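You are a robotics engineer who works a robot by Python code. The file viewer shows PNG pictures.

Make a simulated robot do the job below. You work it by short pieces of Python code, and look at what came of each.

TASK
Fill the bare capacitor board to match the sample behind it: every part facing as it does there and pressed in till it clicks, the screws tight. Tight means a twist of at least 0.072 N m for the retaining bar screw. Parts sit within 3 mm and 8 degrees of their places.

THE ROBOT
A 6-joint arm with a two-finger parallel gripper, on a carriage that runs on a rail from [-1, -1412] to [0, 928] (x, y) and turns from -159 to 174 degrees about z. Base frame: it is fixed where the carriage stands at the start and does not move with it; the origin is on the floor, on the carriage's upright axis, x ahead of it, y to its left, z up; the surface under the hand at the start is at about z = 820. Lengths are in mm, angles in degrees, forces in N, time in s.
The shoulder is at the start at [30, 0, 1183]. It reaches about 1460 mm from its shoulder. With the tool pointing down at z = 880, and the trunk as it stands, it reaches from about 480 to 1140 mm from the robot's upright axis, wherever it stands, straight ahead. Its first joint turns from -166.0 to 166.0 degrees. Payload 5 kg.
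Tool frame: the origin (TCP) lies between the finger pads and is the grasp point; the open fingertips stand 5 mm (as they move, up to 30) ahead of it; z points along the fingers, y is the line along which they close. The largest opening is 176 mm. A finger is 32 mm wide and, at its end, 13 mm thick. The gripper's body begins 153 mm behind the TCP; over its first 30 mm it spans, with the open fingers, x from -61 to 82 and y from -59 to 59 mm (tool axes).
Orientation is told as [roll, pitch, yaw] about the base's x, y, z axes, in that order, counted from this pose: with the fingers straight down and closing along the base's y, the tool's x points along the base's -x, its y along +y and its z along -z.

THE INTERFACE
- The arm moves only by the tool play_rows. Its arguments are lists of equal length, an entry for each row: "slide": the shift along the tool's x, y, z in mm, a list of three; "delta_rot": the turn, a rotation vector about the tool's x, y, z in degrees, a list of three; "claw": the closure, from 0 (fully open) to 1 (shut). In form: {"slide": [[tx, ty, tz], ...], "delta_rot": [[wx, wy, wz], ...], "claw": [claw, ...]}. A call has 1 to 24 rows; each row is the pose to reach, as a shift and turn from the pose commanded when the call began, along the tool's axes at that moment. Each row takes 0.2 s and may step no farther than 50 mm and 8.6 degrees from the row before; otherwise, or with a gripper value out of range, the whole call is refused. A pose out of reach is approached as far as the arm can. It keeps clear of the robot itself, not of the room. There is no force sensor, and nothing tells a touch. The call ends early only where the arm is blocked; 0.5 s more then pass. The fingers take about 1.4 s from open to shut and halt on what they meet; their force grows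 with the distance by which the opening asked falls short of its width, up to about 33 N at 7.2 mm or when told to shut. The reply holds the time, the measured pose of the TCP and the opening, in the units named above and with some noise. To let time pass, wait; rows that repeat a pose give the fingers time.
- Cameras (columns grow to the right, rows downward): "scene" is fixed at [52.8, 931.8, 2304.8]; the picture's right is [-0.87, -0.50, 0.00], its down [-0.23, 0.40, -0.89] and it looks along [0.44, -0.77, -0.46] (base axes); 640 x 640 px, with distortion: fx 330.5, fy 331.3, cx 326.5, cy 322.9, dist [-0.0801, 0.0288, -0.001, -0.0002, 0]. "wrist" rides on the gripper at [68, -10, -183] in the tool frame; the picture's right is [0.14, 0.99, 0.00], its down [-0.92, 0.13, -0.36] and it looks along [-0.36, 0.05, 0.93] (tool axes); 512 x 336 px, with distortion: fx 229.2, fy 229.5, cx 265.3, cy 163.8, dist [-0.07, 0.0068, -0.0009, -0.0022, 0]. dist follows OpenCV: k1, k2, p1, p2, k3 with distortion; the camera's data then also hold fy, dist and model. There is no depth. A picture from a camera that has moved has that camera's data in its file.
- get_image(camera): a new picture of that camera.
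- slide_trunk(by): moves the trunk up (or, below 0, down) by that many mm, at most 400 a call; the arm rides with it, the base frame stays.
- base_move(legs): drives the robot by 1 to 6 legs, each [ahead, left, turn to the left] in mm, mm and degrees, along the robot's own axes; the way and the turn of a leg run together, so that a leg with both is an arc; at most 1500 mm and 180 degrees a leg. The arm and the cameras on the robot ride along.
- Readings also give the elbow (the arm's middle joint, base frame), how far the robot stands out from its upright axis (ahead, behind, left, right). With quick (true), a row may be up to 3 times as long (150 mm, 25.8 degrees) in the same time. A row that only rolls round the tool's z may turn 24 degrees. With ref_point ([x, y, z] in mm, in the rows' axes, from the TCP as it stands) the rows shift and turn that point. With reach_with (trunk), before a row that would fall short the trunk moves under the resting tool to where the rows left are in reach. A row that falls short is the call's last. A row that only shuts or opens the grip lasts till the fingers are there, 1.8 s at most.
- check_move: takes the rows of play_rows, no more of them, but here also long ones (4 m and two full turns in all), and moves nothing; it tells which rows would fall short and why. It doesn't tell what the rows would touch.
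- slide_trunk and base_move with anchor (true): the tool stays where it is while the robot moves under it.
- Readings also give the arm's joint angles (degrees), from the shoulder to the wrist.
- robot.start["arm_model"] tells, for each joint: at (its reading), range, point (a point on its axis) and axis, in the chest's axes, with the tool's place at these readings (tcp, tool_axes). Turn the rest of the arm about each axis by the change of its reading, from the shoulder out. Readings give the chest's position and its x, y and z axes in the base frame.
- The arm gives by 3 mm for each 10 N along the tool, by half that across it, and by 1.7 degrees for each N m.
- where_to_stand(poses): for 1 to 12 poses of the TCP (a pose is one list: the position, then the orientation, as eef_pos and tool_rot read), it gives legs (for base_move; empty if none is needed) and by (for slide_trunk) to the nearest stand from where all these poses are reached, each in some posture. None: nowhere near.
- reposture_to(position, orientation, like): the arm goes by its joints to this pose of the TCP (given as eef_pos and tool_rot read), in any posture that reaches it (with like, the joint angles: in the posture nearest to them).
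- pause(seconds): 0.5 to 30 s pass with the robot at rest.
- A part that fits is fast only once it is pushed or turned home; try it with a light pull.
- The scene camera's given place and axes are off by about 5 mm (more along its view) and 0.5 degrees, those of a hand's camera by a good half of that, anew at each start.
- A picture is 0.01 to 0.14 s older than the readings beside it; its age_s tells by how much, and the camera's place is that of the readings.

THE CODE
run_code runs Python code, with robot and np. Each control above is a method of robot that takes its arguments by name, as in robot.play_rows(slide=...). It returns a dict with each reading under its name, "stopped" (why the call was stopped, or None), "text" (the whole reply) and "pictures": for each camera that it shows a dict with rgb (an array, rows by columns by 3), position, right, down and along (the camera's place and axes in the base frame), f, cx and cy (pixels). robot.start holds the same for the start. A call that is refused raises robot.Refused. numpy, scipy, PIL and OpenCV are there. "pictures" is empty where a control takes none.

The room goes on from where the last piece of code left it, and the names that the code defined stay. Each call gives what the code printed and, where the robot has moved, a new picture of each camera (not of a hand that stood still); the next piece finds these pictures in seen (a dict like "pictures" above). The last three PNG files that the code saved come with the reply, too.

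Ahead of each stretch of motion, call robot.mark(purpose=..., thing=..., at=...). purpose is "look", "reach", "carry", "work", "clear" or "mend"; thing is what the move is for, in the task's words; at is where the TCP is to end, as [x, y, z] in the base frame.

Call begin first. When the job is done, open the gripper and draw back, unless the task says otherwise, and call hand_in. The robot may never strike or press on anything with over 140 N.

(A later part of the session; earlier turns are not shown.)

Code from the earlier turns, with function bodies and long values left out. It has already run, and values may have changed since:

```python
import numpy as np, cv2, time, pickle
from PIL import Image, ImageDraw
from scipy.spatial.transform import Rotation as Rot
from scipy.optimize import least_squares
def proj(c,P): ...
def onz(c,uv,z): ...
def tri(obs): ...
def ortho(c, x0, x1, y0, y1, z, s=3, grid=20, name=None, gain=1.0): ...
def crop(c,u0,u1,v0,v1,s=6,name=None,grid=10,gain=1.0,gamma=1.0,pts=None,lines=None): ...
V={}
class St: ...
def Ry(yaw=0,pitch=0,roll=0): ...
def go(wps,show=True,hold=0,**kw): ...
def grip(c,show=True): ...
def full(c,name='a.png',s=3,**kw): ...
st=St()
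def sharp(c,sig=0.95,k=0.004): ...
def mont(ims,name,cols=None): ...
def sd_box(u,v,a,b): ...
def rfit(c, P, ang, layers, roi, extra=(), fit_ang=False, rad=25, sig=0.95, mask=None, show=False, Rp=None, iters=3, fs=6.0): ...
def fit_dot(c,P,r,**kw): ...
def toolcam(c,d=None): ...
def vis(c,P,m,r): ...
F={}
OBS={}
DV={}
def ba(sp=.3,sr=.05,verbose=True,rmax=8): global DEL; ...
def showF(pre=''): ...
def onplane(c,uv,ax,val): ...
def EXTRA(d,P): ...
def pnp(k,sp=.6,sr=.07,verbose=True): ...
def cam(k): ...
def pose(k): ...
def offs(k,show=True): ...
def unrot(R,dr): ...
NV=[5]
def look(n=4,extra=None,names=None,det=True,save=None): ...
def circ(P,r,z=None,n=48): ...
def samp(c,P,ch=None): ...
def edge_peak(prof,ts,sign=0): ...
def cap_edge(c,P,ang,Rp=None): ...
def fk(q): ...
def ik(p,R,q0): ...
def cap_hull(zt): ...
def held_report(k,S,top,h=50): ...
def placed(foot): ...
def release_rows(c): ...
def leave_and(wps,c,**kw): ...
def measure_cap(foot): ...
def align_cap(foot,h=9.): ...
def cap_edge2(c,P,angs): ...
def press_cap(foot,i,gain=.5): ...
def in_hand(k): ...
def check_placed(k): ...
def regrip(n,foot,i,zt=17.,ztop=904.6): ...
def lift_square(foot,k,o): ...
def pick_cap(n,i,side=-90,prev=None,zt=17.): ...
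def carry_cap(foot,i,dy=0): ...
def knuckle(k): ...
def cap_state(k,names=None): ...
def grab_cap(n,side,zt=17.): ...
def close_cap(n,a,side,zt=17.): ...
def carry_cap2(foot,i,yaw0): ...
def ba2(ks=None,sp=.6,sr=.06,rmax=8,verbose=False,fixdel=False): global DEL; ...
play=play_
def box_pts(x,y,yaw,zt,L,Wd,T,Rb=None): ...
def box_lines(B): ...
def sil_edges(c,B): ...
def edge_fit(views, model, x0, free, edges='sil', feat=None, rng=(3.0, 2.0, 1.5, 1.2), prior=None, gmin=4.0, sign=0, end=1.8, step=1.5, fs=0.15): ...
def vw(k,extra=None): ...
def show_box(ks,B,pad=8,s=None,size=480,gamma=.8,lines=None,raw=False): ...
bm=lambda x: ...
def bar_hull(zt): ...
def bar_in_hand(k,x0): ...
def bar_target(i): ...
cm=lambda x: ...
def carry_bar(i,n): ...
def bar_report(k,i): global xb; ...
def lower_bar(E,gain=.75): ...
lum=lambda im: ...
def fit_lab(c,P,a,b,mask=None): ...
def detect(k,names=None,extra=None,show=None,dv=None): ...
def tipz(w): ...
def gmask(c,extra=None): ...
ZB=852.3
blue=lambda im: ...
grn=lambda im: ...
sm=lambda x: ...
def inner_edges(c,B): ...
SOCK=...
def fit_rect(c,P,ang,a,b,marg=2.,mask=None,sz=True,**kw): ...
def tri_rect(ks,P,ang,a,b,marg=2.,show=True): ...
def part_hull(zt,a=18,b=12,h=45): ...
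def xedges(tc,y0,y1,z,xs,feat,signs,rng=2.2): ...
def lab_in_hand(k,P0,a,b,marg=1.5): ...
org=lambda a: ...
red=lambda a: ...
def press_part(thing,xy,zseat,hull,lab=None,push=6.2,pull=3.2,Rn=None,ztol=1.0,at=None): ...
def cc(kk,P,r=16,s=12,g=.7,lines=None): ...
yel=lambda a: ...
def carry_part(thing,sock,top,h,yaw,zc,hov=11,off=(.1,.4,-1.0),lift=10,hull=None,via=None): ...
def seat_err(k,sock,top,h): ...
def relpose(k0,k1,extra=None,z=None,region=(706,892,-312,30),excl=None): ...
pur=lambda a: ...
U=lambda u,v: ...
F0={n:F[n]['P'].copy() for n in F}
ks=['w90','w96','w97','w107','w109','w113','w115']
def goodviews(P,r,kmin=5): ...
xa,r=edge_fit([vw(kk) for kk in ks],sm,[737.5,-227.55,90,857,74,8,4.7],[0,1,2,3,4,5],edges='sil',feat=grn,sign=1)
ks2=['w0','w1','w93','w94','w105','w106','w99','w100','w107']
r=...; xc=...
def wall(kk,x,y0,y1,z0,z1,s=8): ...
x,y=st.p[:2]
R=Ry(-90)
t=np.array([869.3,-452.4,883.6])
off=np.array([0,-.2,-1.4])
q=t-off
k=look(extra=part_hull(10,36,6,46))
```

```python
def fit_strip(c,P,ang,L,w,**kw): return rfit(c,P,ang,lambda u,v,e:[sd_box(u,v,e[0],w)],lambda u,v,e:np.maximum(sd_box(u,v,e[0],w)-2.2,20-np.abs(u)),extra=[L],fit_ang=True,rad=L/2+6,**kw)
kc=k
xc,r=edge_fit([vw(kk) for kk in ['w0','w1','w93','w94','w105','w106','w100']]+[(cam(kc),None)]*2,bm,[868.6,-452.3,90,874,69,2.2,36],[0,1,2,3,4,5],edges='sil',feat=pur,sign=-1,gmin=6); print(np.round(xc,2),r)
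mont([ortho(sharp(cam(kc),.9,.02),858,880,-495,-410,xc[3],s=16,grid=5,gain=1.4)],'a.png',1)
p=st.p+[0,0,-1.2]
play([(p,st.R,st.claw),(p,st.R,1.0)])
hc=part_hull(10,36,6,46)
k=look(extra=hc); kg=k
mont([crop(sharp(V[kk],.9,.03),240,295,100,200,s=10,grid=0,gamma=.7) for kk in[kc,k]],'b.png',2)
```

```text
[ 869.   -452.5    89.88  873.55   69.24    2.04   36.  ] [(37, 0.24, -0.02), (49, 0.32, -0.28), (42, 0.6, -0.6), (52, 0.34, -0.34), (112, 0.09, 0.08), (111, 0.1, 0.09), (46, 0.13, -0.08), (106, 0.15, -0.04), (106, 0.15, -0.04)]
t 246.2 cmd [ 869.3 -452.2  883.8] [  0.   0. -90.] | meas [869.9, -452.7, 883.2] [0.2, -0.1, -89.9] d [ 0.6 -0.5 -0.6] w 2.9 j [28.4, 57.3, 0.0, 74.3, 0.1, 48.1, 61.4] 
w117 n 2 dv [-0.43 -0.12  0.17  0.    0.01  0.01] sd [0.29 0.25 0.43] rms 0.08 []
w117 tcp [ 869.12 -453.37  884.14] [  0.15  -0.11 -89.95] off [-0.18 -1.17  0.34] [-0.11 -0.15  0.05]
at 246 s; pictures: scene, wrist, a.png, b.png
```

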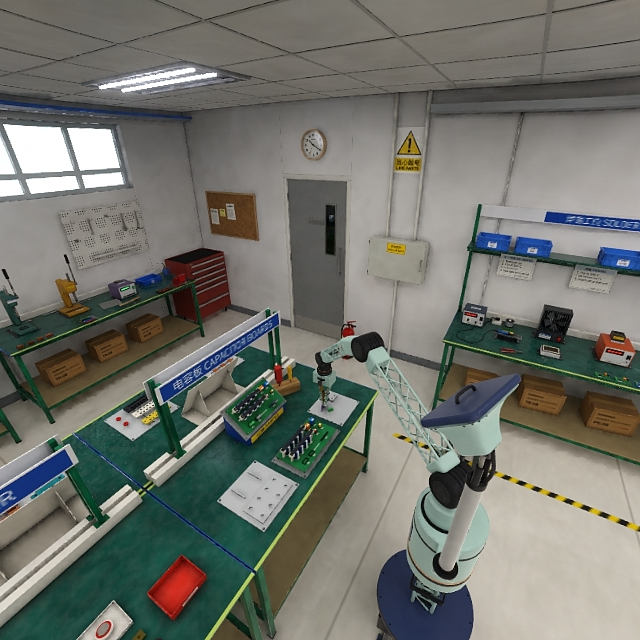

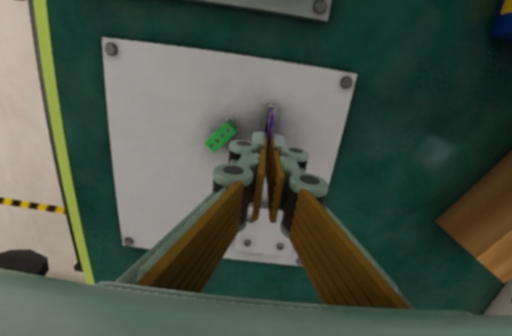

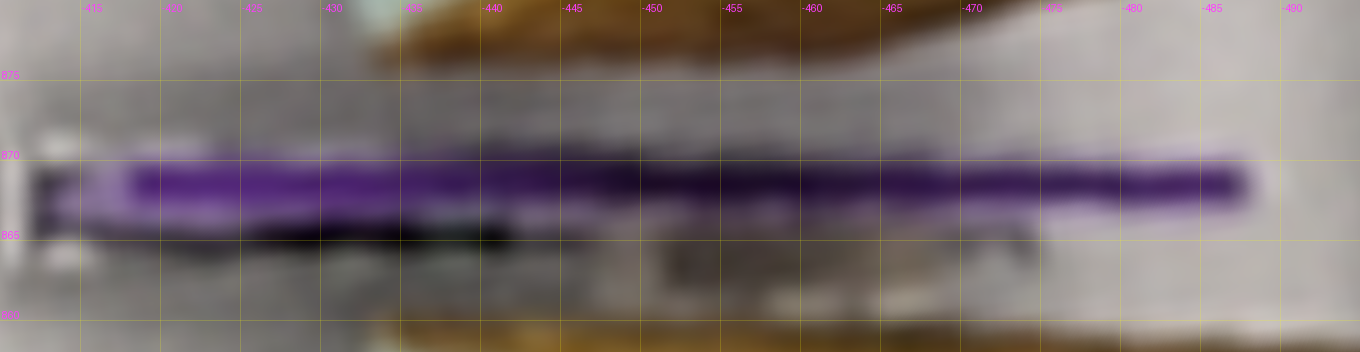

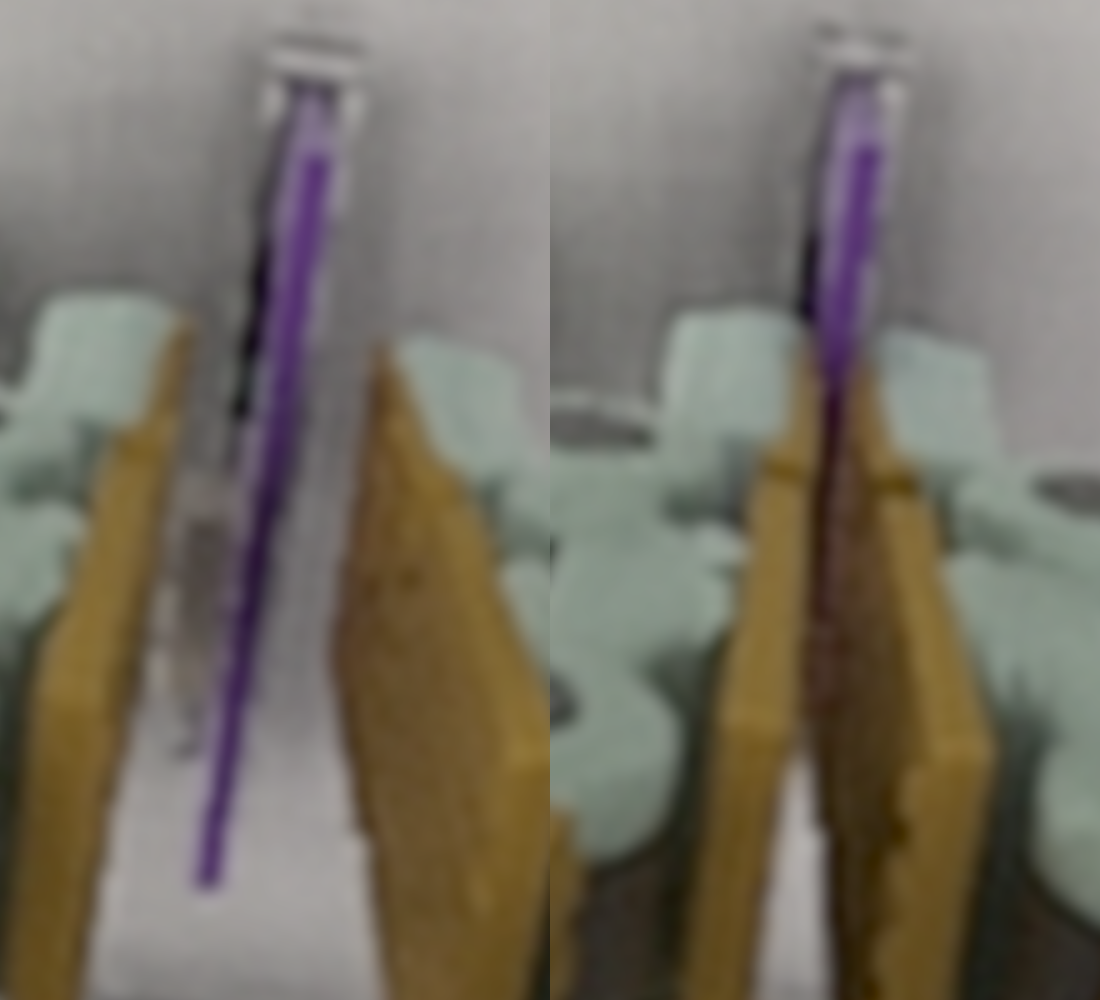

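```python
def card_in_hand(k,z=10.5):
    tc=toolcam(V[k]); L=lambda a:a[...,0]*.5+a[...,2]*.5-a[...,1]
    ts=np.arange(31,40,.08); Q=np.stack(np.broadcast_arrays(ts[None,:],np.linspace(-.6,.4,5)[:,None],z),-1).astype(float)
    xe=edge_peak(samp(tc,Q).mean(0)[:,1],ts,1)
    ty=np.arange(-.5,4,.05); ye=[]
    for x in(24,28,32):
        Q=np.stack(np.broadcast_arrays(np.linspace(x-2,x+2,9)[:,None],ty[None,:],z),-1).astype(float); ye.append(edge_peak(L(samp(tc,Q).mean(0)),ty,-1)[0])
    print('  near top end x',np.round(xe,2),'+y edge',np.round(ye,2)); return xe[0],ye
card_in_hand(kc,11.7); xe,ye=card_in_hand(kg)
TOPC=[xe-35,-.1,10.5]
k=carry_part('purple card','A1',TOPC,46.5,-90,957,hull=hc,off=(-.5,.3,-1),lift=17)
card_in_hand(k); e,zs=seat_err(k,'A1',TOPC,46.5)
full(sharp(cam(k),.9,.03),'a.png',gamma=.85)
mont([crop(sharp(V[kk],.9,.03),245,295,92,152,s=15,grid=0,gamma=.7) for kk in[kg,k]],'b.png',2)
```

```text
near top end x [39.7  22.14] +y edge [1.55 1.67 1.59]
  near top end x [34.92 19.73] +y edge [1.47 1.57 1.49]
t 249.7 cmd [ 738.2 -227.7  921.3] [  0.   0. -90.] | meas [740.3, -226.6, 921.9] [-0.2, 0.1, -90.0] d [2.1 1.1 0.6] w 2.9 j [17.8, 42.0, 0.0, 107.4, 0.2, 30.7, 72.1] 
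w118 n 3 dv [ 0.41 -1.6   0.08 -0.03 -0.01 -0.  ] sd [0.18 0.18 0.42] rms 0.18 []
w118 tcp [ 739.27 -227.25  920.26] [ -0.11   0.14 -90.09] off [ 1.12  0.48 -1.04] [ 0.14  0.11 -0.09]
  near top end x [34.86 10.79] +y edge [1.78 1.79 1.78]
bottom off the socket [ 1.5   0.32 10.96] seat tcp z 909.3
at 250 s; pictures: scene, wrist, a.png, b.png
```

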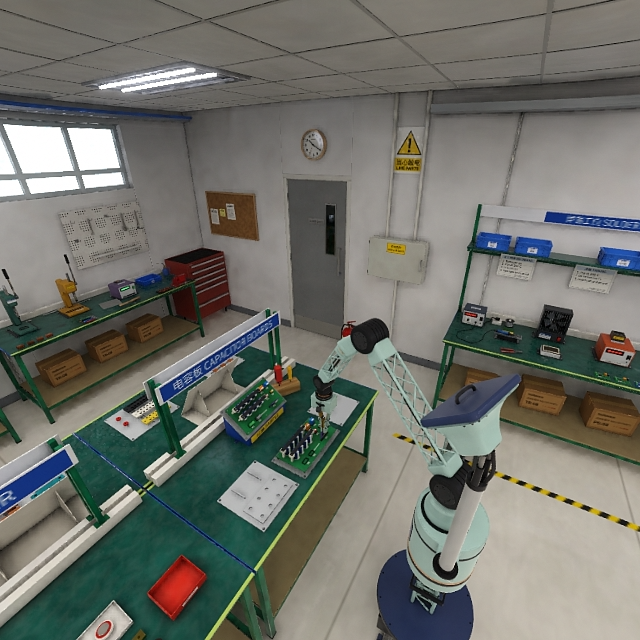

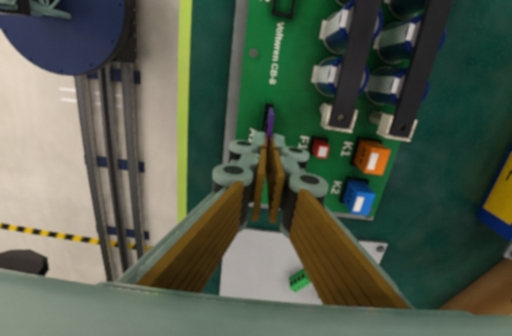

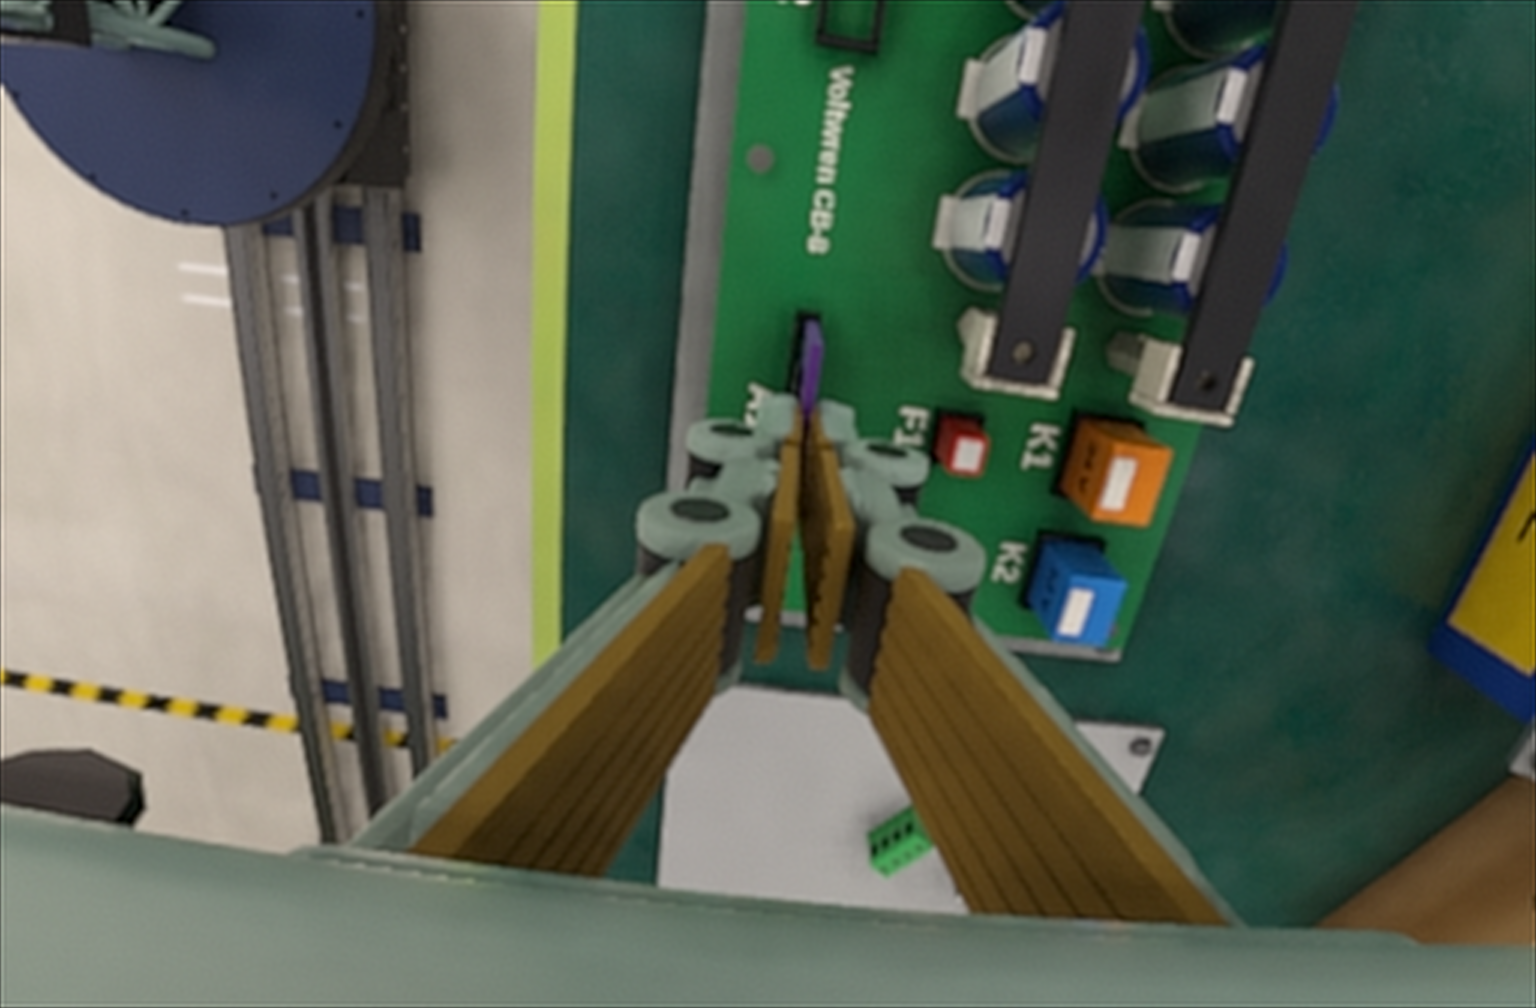

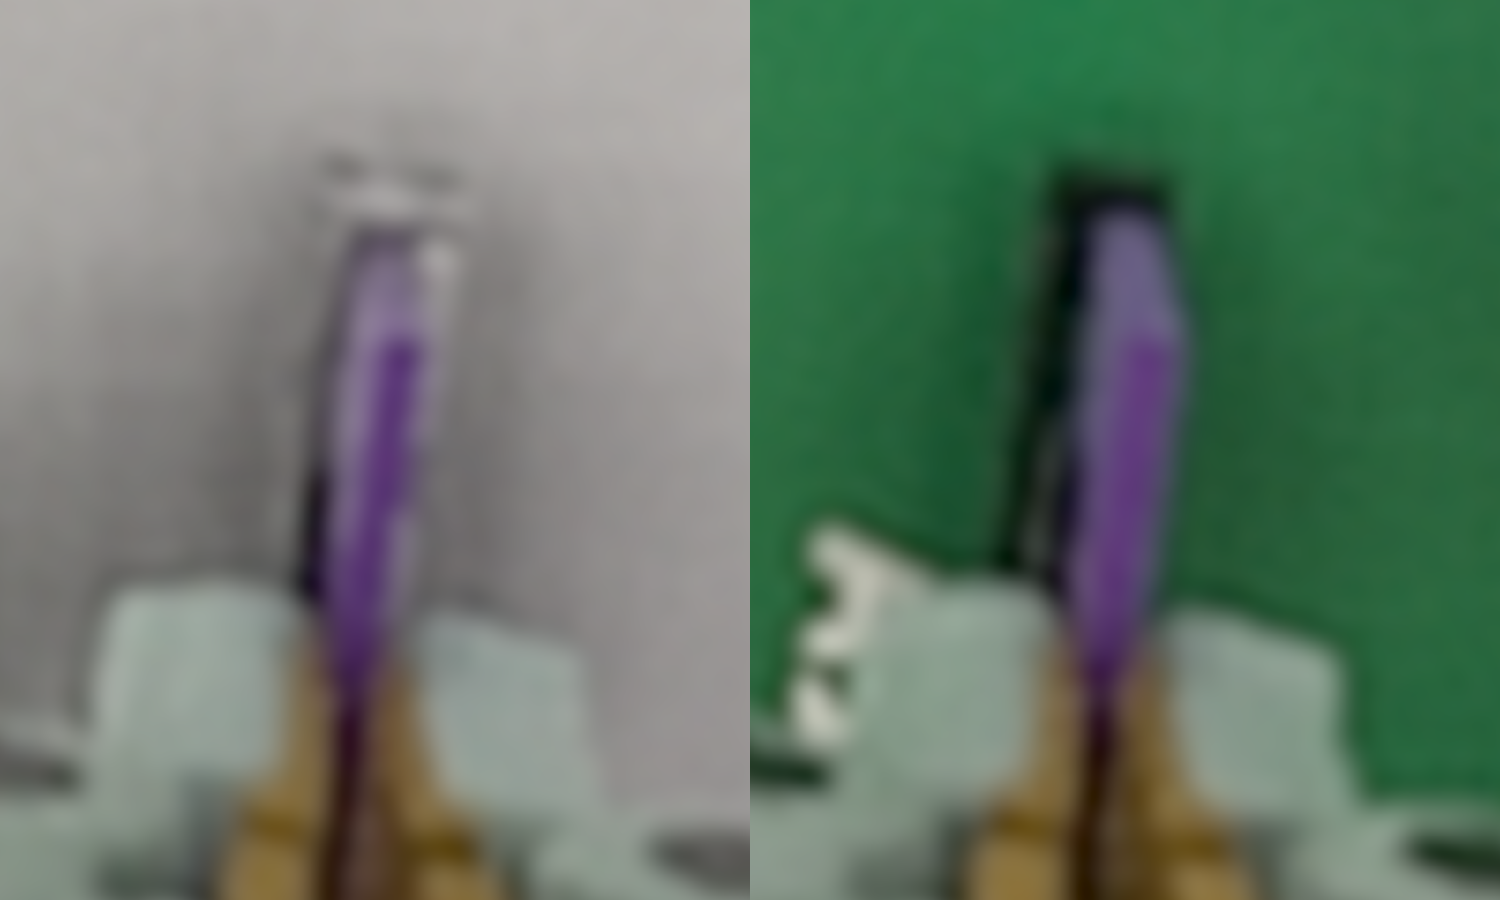

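```python
tc=toolcam(V[k]); print(onz(tc,[270.0,105.9],57.0),onz(tc,[270.0,105.9],55.0))
TOPC=[-.1,.1,10.5]; e,zs=seat_err(k,'A1',TOPC,46.5)
go([dict(p=st.p+[-.85*e[0],-.6*e[1],8-e[2]],v=3)],acc=4)
k=look(n=4,extra=hc); e,zs=seat_err(k,'A1',TOPC,46.5)
c=cam(k); L=[]
for d in (0,4.5):
    B=box_pts(*SOCK['A1'],90,ZB+4.5,70.6+d,3.8+d,4.5); L+=[[B[i],B[(i+1)%4]] for i in range(4)]
p,R=pose(k); Bc=np.array([[TOPC[0]+a*35,TOPC[1]+b*1.5,z] for z in(10.5,57) for a,b in[(1,1),(-1,1),(-1,-1),(1,-1)]])@R.T+p
mont([crop(sharp(c,.9,.03),250,290,94,140,s=20,grid=0,gamma=.6,lines=L+box_lines(Bc)),crop(sharp(c,.9,.03),250,290,94,140,s=20,grid=0,gamma=.6)],'b.png',2)
```

```text
[36.21434225 -0.78285637 57.        ] [36.45402801 -0.86002505 55.        ]
bottom off the socket [ 1.7   0.3  10.96] seat tcp z 909.3
t 250.4 cmd [ 736.7 -227.9  918.3] [  0.   0. -90.] | meas [738.9, -227.2, 917.4] [-0.2, 0.1, -90.0] d [ 2.2  0.7 -0.9] w 2.9 j [17.8, 42.2, 0.0, 107.7, 0.2, 30.3, 72.1] 
w119 n 3 dv [-0.29 -0.83 -0.27 -0.02  0.01  0.05] sd [0.18 0.19 0.43] rms 0.34 [('LV', [-0.2, 0.8])]
w119 tcp [ 738.52 -226.7   916.95] [ -0.14   0.12 -90.05] off [ 1.82  1.21 -1.4 ] [ 0.12  0.14 -0.05]
bottom off the socket [0.93 0.82 7.65] seat tcp z 909.3
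at 250 s; pictures: scene, wrist, b.png
```

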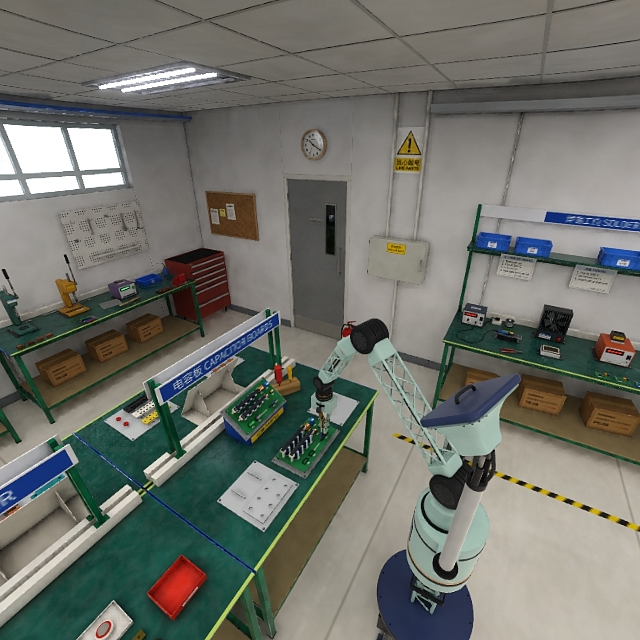

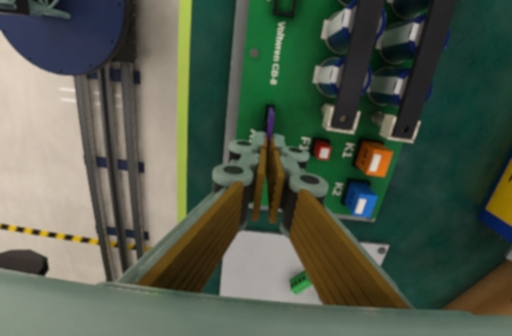

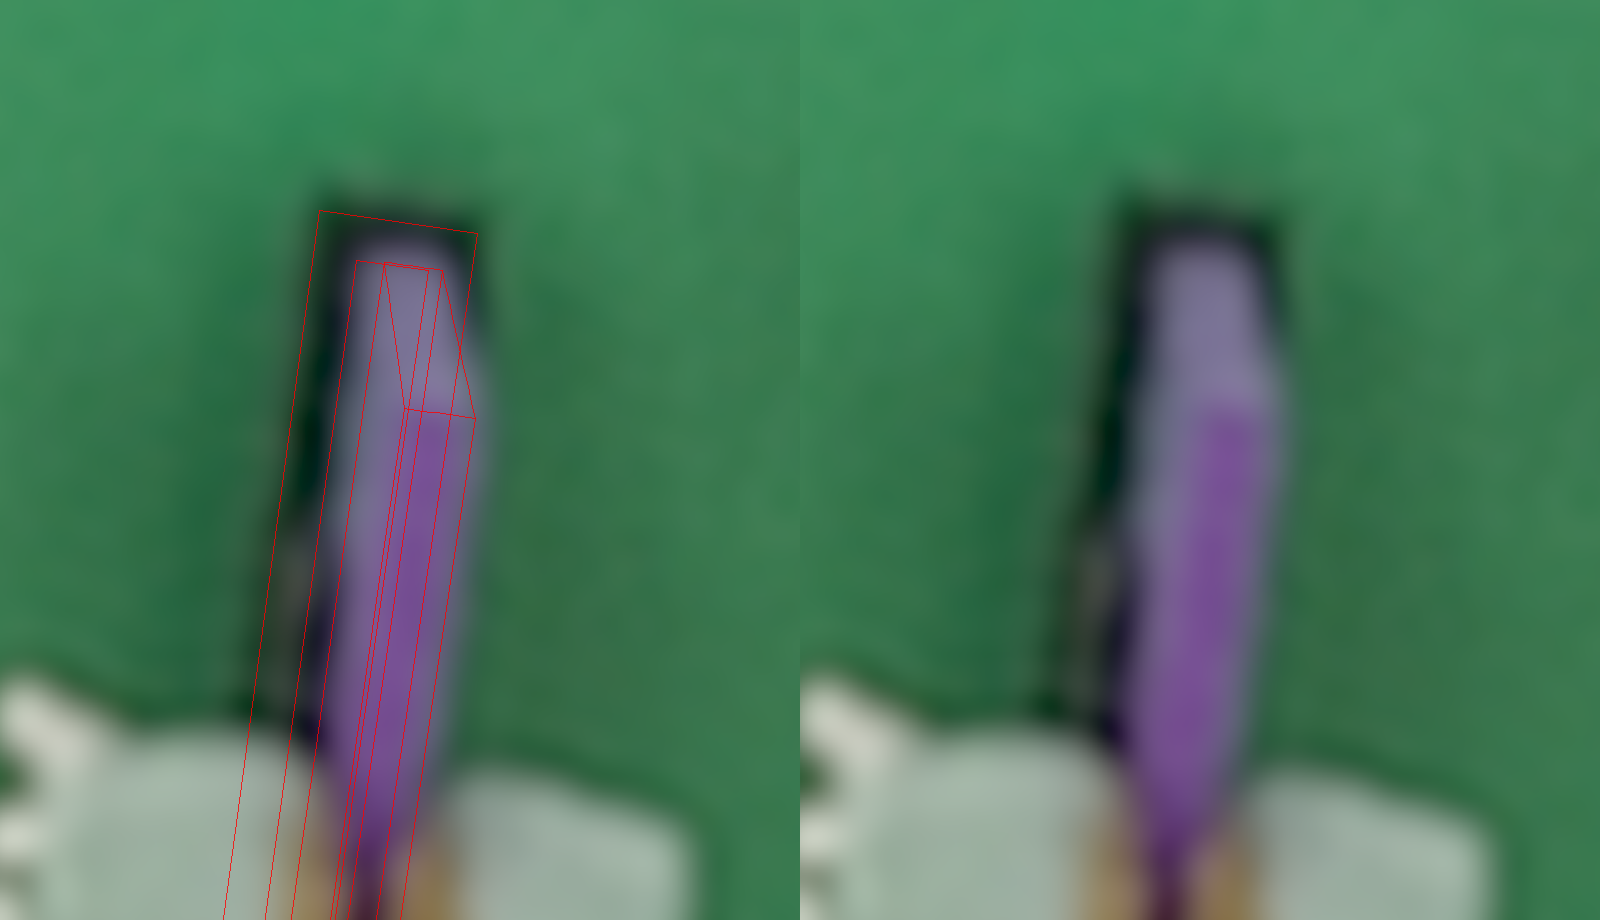

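```python
robot.mark(purpose='work',thing='purple card',at=[737.9,-227.4,909.3])
xy=st.p[:2]+[-.4,-.6]
go([dict(p=np.r_[xy,st.p[2]-1.5],v=3,r=.5),dict(p=np.r_[xy,zs+2.4],v=3)],acc=4)
k=look(n=3,extra=hc); e,_=seat_err(k,'A1',TOPC,46.5); card_in_hand(k)
if e[2]<3.2:
    k,ok=press_part('purple card',xy,zs,hc,card_in_hand,push=6.5,pull=2.3,ztol=2.0,at=[737.9,-227.4,909.3])
    relpose('w%d'%(NV[0]-1),k,hc)
mont([crop(sharp(V[kk],.9,.03),250,290,94,140,s=14,grid=0,gamma=.6) for kk in list(V)[-3:]],'b.png',3)
```

```text
t 251.4 cmd [ 736.3 -228.5  911.7] [  0.   0. -90.] | meas [738.0, -227.6, 913.0] [0.1, -0.1, -90.0] d [1.7 0.9 1.3] w 2.9 j [17.8, 42.4, 0.0, 108.0, -0.1, 29.6, 72.3] 
w120 n 3 dv [-0.36  0.41 -0.04  0.    0.    0.06] sd [0.18 0.18 0.44] rms 0.25 []
w120 tcp [ 737.47 -227.75  912.61] [-5.00e-02 -4.00e-02 -9.01e+01] off [1.17 0.75 0.91] [-0.04  0.05 -0.1 ]
bottom off the socket [-0.03 -0.39  3.31] seat tcp z 909.3
  near top end x [34.62  4.82] +y edge [2.05 2.03 2.  ]
at 251 s; pictures: scene, wrist, b.png
```

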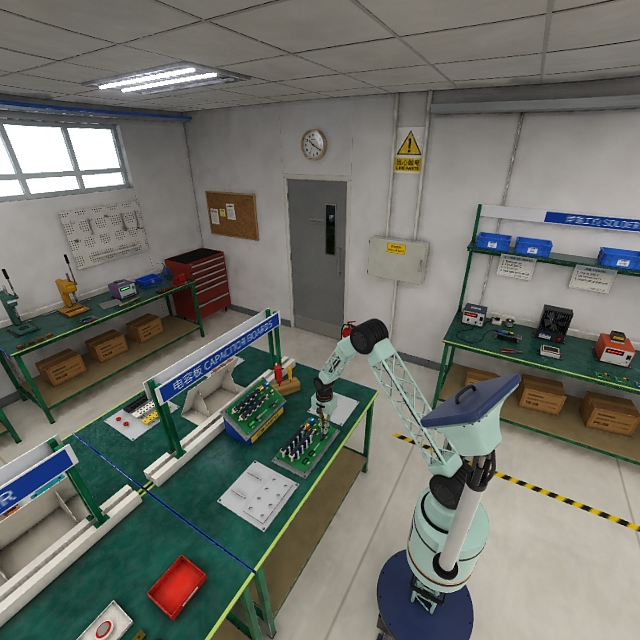

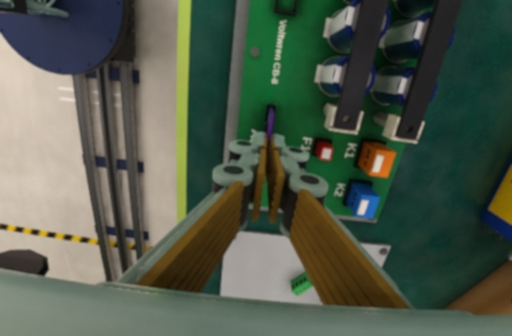

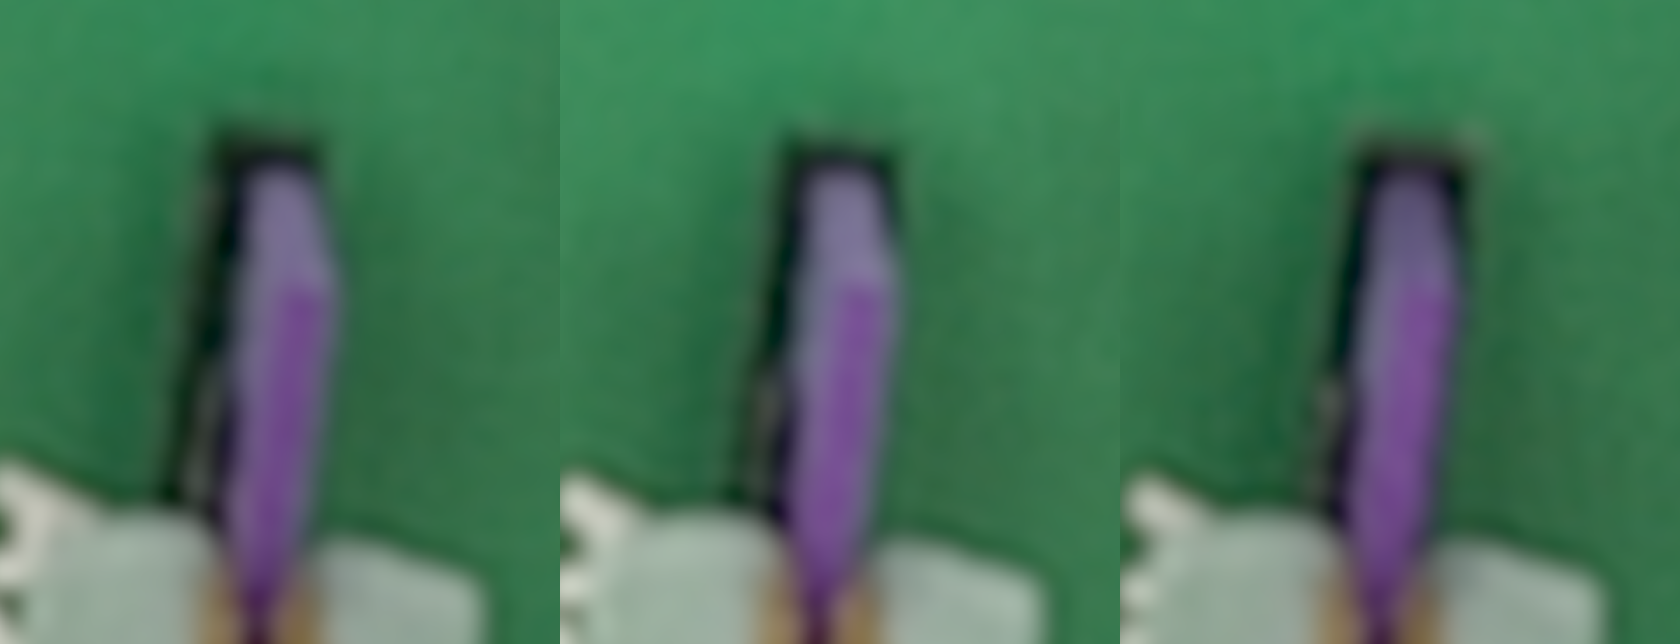

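```python
xy=xy+[.3,.2]
go([dict(p=np.r_[xy,907.2],v=2.5)],acc=4)
k=look(n=3,extra=hc); e,_=seat_err(k,'A1',TOPC,46.5); card_in_hand(k); relpose('w120',k,hc)
mont([crop(sharp(V[kk],.9,.03),250,290,94,140,s=14,grid=0,gamma=.6) for kk in list(V)[-3:]],'b.png',3)
```

```text
t 252.4 cmd [ 736.6 -228.3  907.2] [  0.   0. -90.] | meas [738.8, -228.4, 909.8] [0.0, 0.1, -90.1] d [ 2.2 -0.1  2.6] w 2.9 j [17.9, 42.7, 0.0, 107.8, 0.3, 29.6, 71.8] 
w121 n 3 dv [-0.44  0.2  -0.48 -0.    0.01  0.05] sd [0.17 0.19 0.44] rms 0.28 [('LV', [-0.1, 0.6])]
w121 tcp [ 737.53 -227.81  909.5 ] [-1.000e-01  9.000e-02 -9.004e+01] off [0.93 0.49 2.3 ] [ 0.09  0.1  -0.04]
bottom off the socket [-0.02 -0.32  0.2 ] seat tcp z 909.3
  near top end x [34.77  7.  ] +y edge [2.07 2.1  2.1 ]
w120 -> w121 n 14785 motion [ 0.26 -0.08 -3.31  0.03  0.26 -0.04]
at 252 s; pictures: scene, wrist, b.png
```

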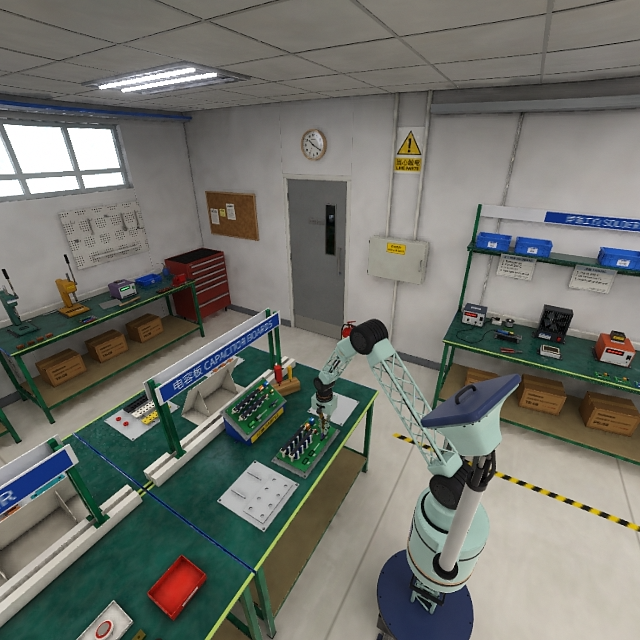

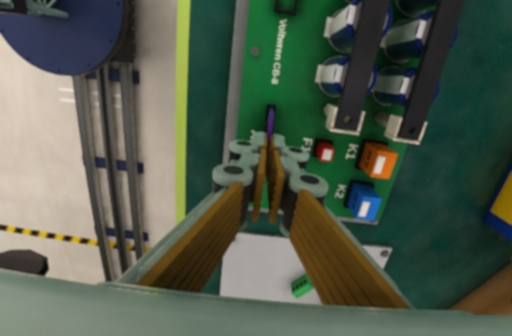

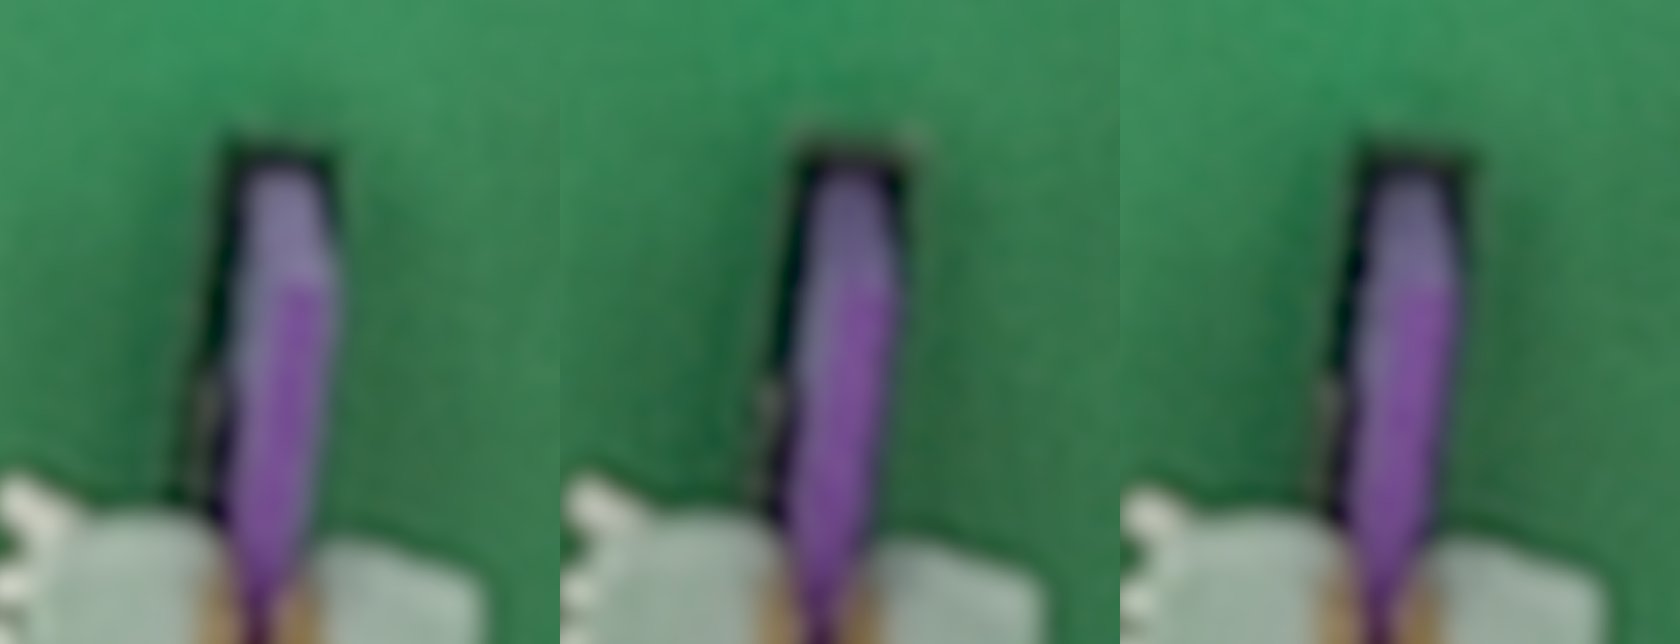

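```python
k0=k
go([dict(p=np.r_[xy,903.0],v=3)],acc=4)
k=look(n=3,extra=hc); card_in_hand(k); d=relpose(k0,k,hc); z1=pose(k)[0][2]; k1=k
if z1-st.p[2]>4.0:
    robot.mark(purpose='work',thing='purple card (light pull)',at=[737.5,-227.8,round(z1,1)])
    go([dict(p=np.r_[xy,z1+3.2],v=5)],acc=6)
    k=look(n=3,extra=hc); card_in_hand(k); relpose(k1,k,hc)
```

```text
t 253.2 cmd [ 736.6 -228.3  903. ] [  0.   0. -90.] | meas [738.1, -227.1, 907.3] [0.0, 0.0, -90.0] d [1.5 1.2 4.3] w 2.9 j [17.8, 42.9, 0.0, 107.8, 0.0, 29.4, 72.2] 
w122 n 3 dv [-0.73  0.32 -0.68  0.    0.02  0.03] sd [0.17 0.19 0.42] rms 0.38 [('LV', [-0.0, 0.9])]
w122 tcp [ 737.51 -227.73  907.46] [-6.000e-02  5.000e-02 -9.004e+01] off [0.91 0.57 4.46] [ 0.05  0.06 -0.04]
  near top end x [34.68  6.71] +y edge [2.16 2.1  2.1 ]
w121 -> w122 n 15165 motion [ 0.23  0.22 -2.23 -0.19  0.16 -0.01]
t 254.0 cmd [ 736.6 -228.3  910.7] [  0.   0. -90.] | meas [737.7, -227.0, 907.4] [0.1, 0.0, -90.0] d [ 1.1  1.3 -3.3] w 2.9 j [17.8, 42.7, 0.0, 108.1, 0.0, 29.1, 72.2] 
w123 n 3 dv [-1.57 -0.48 -0.01 -0.01  0.02  0.05] sd [0.18 0.17 0.41] rms 0.28 []
w123 tcp [ 737.41 -227.74  906.57] [ 7.000e-02 -6.000e-02 -9.001e+01] off [ 0.81  0.56 -4.09] [-0.06 -0.07 -0.01]
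  near top end x [34.81  5.76] +y edge [2.1  2.11 2.1 ]
w122 -> w123 n 15376 motion [-0.41  0.16  0.03 -0.1  -0.1  -0.  ]
at 254 s; pictures: scene, wrist
```

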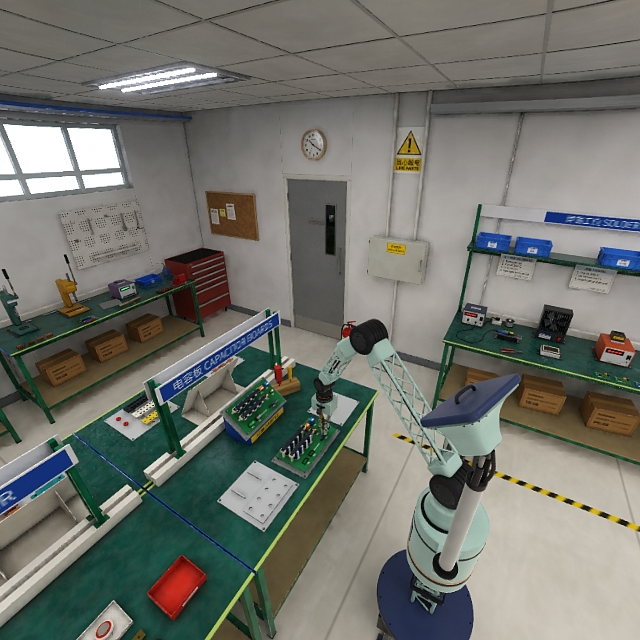

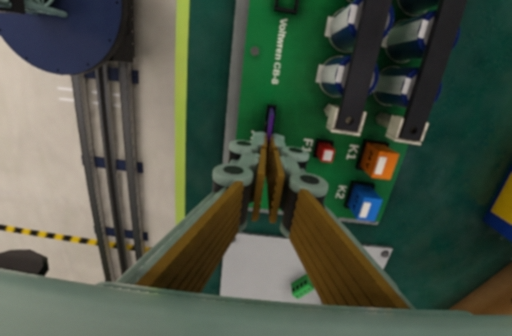

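```python
sv=[kk for kk in V if kk[0]=='w' and vis(cam(kk),[1090,-227,960],gmask(cam(kk)),10)>.9]; print([(kk,np.round(cam(kk)['position']).tolist()) for kk in sv])
print([(o,np.round(OBS[o]['uv'],1).tolist()) for o in OBS if o[1].startswith('sd')][:12]); print(F['sd0'])
b0=tri([(cam('w1'),U(946,885)),(cam('w1'),U(946,885)+1e-3)]) if False else None
c=cam('w2'); 
# the sample is the same board, tilted about y: fit its pose from the six dots seen in w2 and w1
dots={'w2':{(0,0):U(414,77),(0,1):U(791,128),(0,2):U(1153,189),(1,1):U(742,521),(1,2):U(1079,564)},'w1':{(0,0):U(986,620),(1,0):U(946,885)}}
def sp_(x,P): return Rot.from_euler('y',x[3],degrees=True).apply(np.asarray(P,float)-[714.35,-142.5,854.1])+x[:3]
def rs(x): return np.concatenate([proj(cam(kk),sp_(x,[714.35+170*i,-302.5+160*j,854.1]))-uv for kk in dots for (i,j),uv in dots[kk].items()])
o=least_squares(rs,[1082,-142.7,922.5,-25]); XS=o.x; print(np.round(XS,2),np.round(o.fun,1))
def scam(kk):
    c=dict(cam(kk)); Q=Rot.from_euler('y',XS[3],degrees=True).inv()
    c['position']=Q.apply(c['position']-XS[:3])+[714.35,-142.5,854.1]
    for a in('right','down','along'): c[a]=Q.apply(c[a])
    c.pop('_f',None); return c
ims=[]
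for kk in['w1','w2']:
    ims+=show_box([scam(kk)],box_pts(737.55,-227.5,90,896.5,70,3,39),size=800,pad=10)
mont(ims,'a.png',2)
```

```text
[('w1', [790.0, -449.0, 1217.0]), ('w2', [989.0, -135.0, 1231.0]), ('w39', [844.0, -88.0, 1118.0]), ('w40', [844.0, -88.0, 1103.0]), ('w41', [844.0, -88.0, 1103.0]), ('w50', [845.0, -49.0, 1112.0]), ('w60', [846.0, -47.0, 1118.0])]
[(('w1', 'sd0'), [328.5, 206.5]), (('w2', 'sd0'), [137.8, 25.6]), (('w2', 'sd1'), [263.7, 42.4]), (('w2', 'sd2'), [384.0, 62.9]), (('w3', 'sd1'), [181.1, 216.5]), (('w3', 'sd2'), [291.0, 229.4]), (('w5', 'sd2'), [477.0, 249.7]), (('w35', 'sd1'), [486.4, 218.9]), (('w39', 'sd1'), [488.8, 173.1]), (('w40', 'sd1'), [501.9, 179.4]), (('w41', 'sd1'), [501.8, 179.3]), (('w42', 'sd1'), [500.5, 167.7])]
{'P': array([1081.92625047, -302.9473068 ,  922.06049506]), 't': 'dot', 'r': 4, 'g': 'sdot', 'Rp': array([[ 0.8660254, -0.       , -0.5      ],
       [ 0.       ,  1.       , -0.       ],
       [ 0.5      ,  0.       ,  0.8660254]]), 'sd': array([0.52448629, 0.44613715, 0.77482396])}
[1081.79 -143.09  922.55  -35.11] [-0.2  0.2  0.2 -0.2 -0.2  0.1  0.  -0.2  0.1 -0.4  0.1  0.3 -0.1  0.2]
at 254 s; pictures: a.png
```

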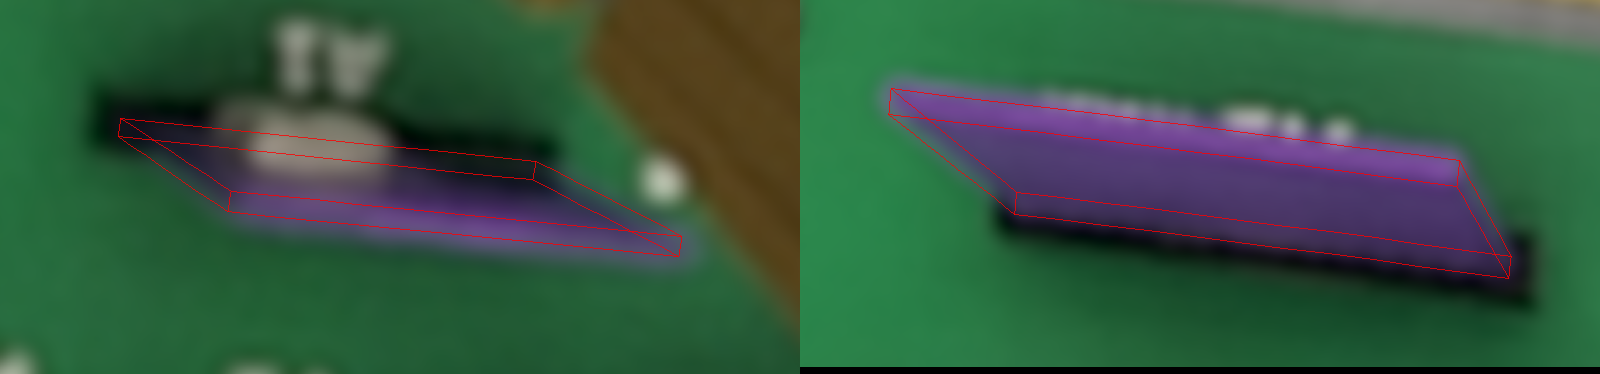

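```python
SC={kk:scam(kk) for kk in['w1','w2']}
vs=[(SC[kk],gmask(cam(kk))) for kk in SC]
x_,r=edge_fit(vs,lambda x:box_pts(x[0],x[1],x[2],x[3],x[4],x[5],x[3]-857.5),[737.55,-227.5,90,897,70,3],[0,1,3,4,5],edges='sil',feat=pur,sign=-1); print('card',np.round(x_,2),r)
def tri_rect_c(cs,P,ang,a,b,marg=1.5):
    P=np.array(P,float)
    for it in range(3):
        obs=[(c,fit_rect(c,P,ang,a,b,marg)['uv']) for c in cs]; P,e=tri(obs)
    return np.round(P,2),np.round(np.abs(e).max(1),2)
for n,P,a,b in[('F1',[798.35,-227.65,877],10.5,8.5),('F2',[798.35,-277.65,877],10.5,8.5),('K1',[848.5,-227.7,888],18.3,7.3)]:
    print(n,tri_rect_c(SC.values(),P,90,a,b))
print('mine')
for n,P,a,b,ks in[('F1',[798.35,-227.65,877],10.5,8.5,['w107','w113','w118','w120']),('K1',[848.5,-227.7,888],18.3,7.3,['w101','w104','w113','w118','w120']),('K2',[848.5,-277.7,888],18.3,7.3,['w96','w99','w101','w104','w118','w120'])]:
    print(n,tri_rect_c([cam(kk) for kk in ks],P,90,a,b))
```

```text
card [ 737.8  -225.97   90.    895.69   65.66    6.11] [(44, 0.08, -0.03), (91, 0.05, 0.01)]
F1 (array([ 798.49, -227.18,  876.65]), array([0.05, 0.07]))
F2 (array([ 798.56, -276.96,  876.92]), array([0.01, 0.01]))
K1 (array([ 848.85, -227.38,  887.87]), array([0.14, 0.19]))
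mine
F1 (array([ 798.6 , -227.55,  876.35]), array([0.08, 0.16, 0.14, 0.06]))
K1 (array([ 848.74, -227.33,  888.06]), array([0.06, 0.13, 0.45, 0.26, 0.13]))
K2 (array([ 848.04, -277.52,  888.36]), array([0.26, 0.28, 0.09, 0.13, 0.11, 0.  ]))
at 254 s; pictures: none, as the robot has not moved
```

```python
gr=lambda a:a[...,1]-.5*a[...,0]-.5*a[...,2]
ks=['w1','w93','w94','w105','w106','w107','w109','w113','w117','w99']
xg,r=edge_fit([vw(kk) for kk in ks],bm,[824,-451,42,846,31,14,18],[0,1,2,3,4,5,6],edges='sil',feat=gr,sign=-1,gmin=8); print(np.round(xg,2),r)
mont(show_box(['w1','w93','w105','w107','w117','w99'],bm(xg),size=480,pad=7),'a.png',3)
Pg=[958,-570,835]
gv=[kk for kk in V if kk[0]=='w' and vis(cam(kk),Pg,gmask(cam(kk)),10)>.5]; print(gv)
mont([cc(kk,Pg,22,11,.8) for kk in gv[:6]],'b.png',3)
```

```text
[ 823.46 -450.84   50.3   850.21   30.31   12.92   22.13] [(41, 0.25, -0.25), (39, 0.28, 0.09), (40, 0.12, -0.05), (75, 0.16, 0.02), (75, 0.17, 0.09), (46, 0.4, 0.4), (47, 0.43, 0.43), (48, 0.34, 0.33), (49, 0.16, -0.13), (51, 0.15, -0.06)]
['w0', 'w1', 'w93', 'w94', 'w95']
at 254 s; pictures: a.png, b.png
```

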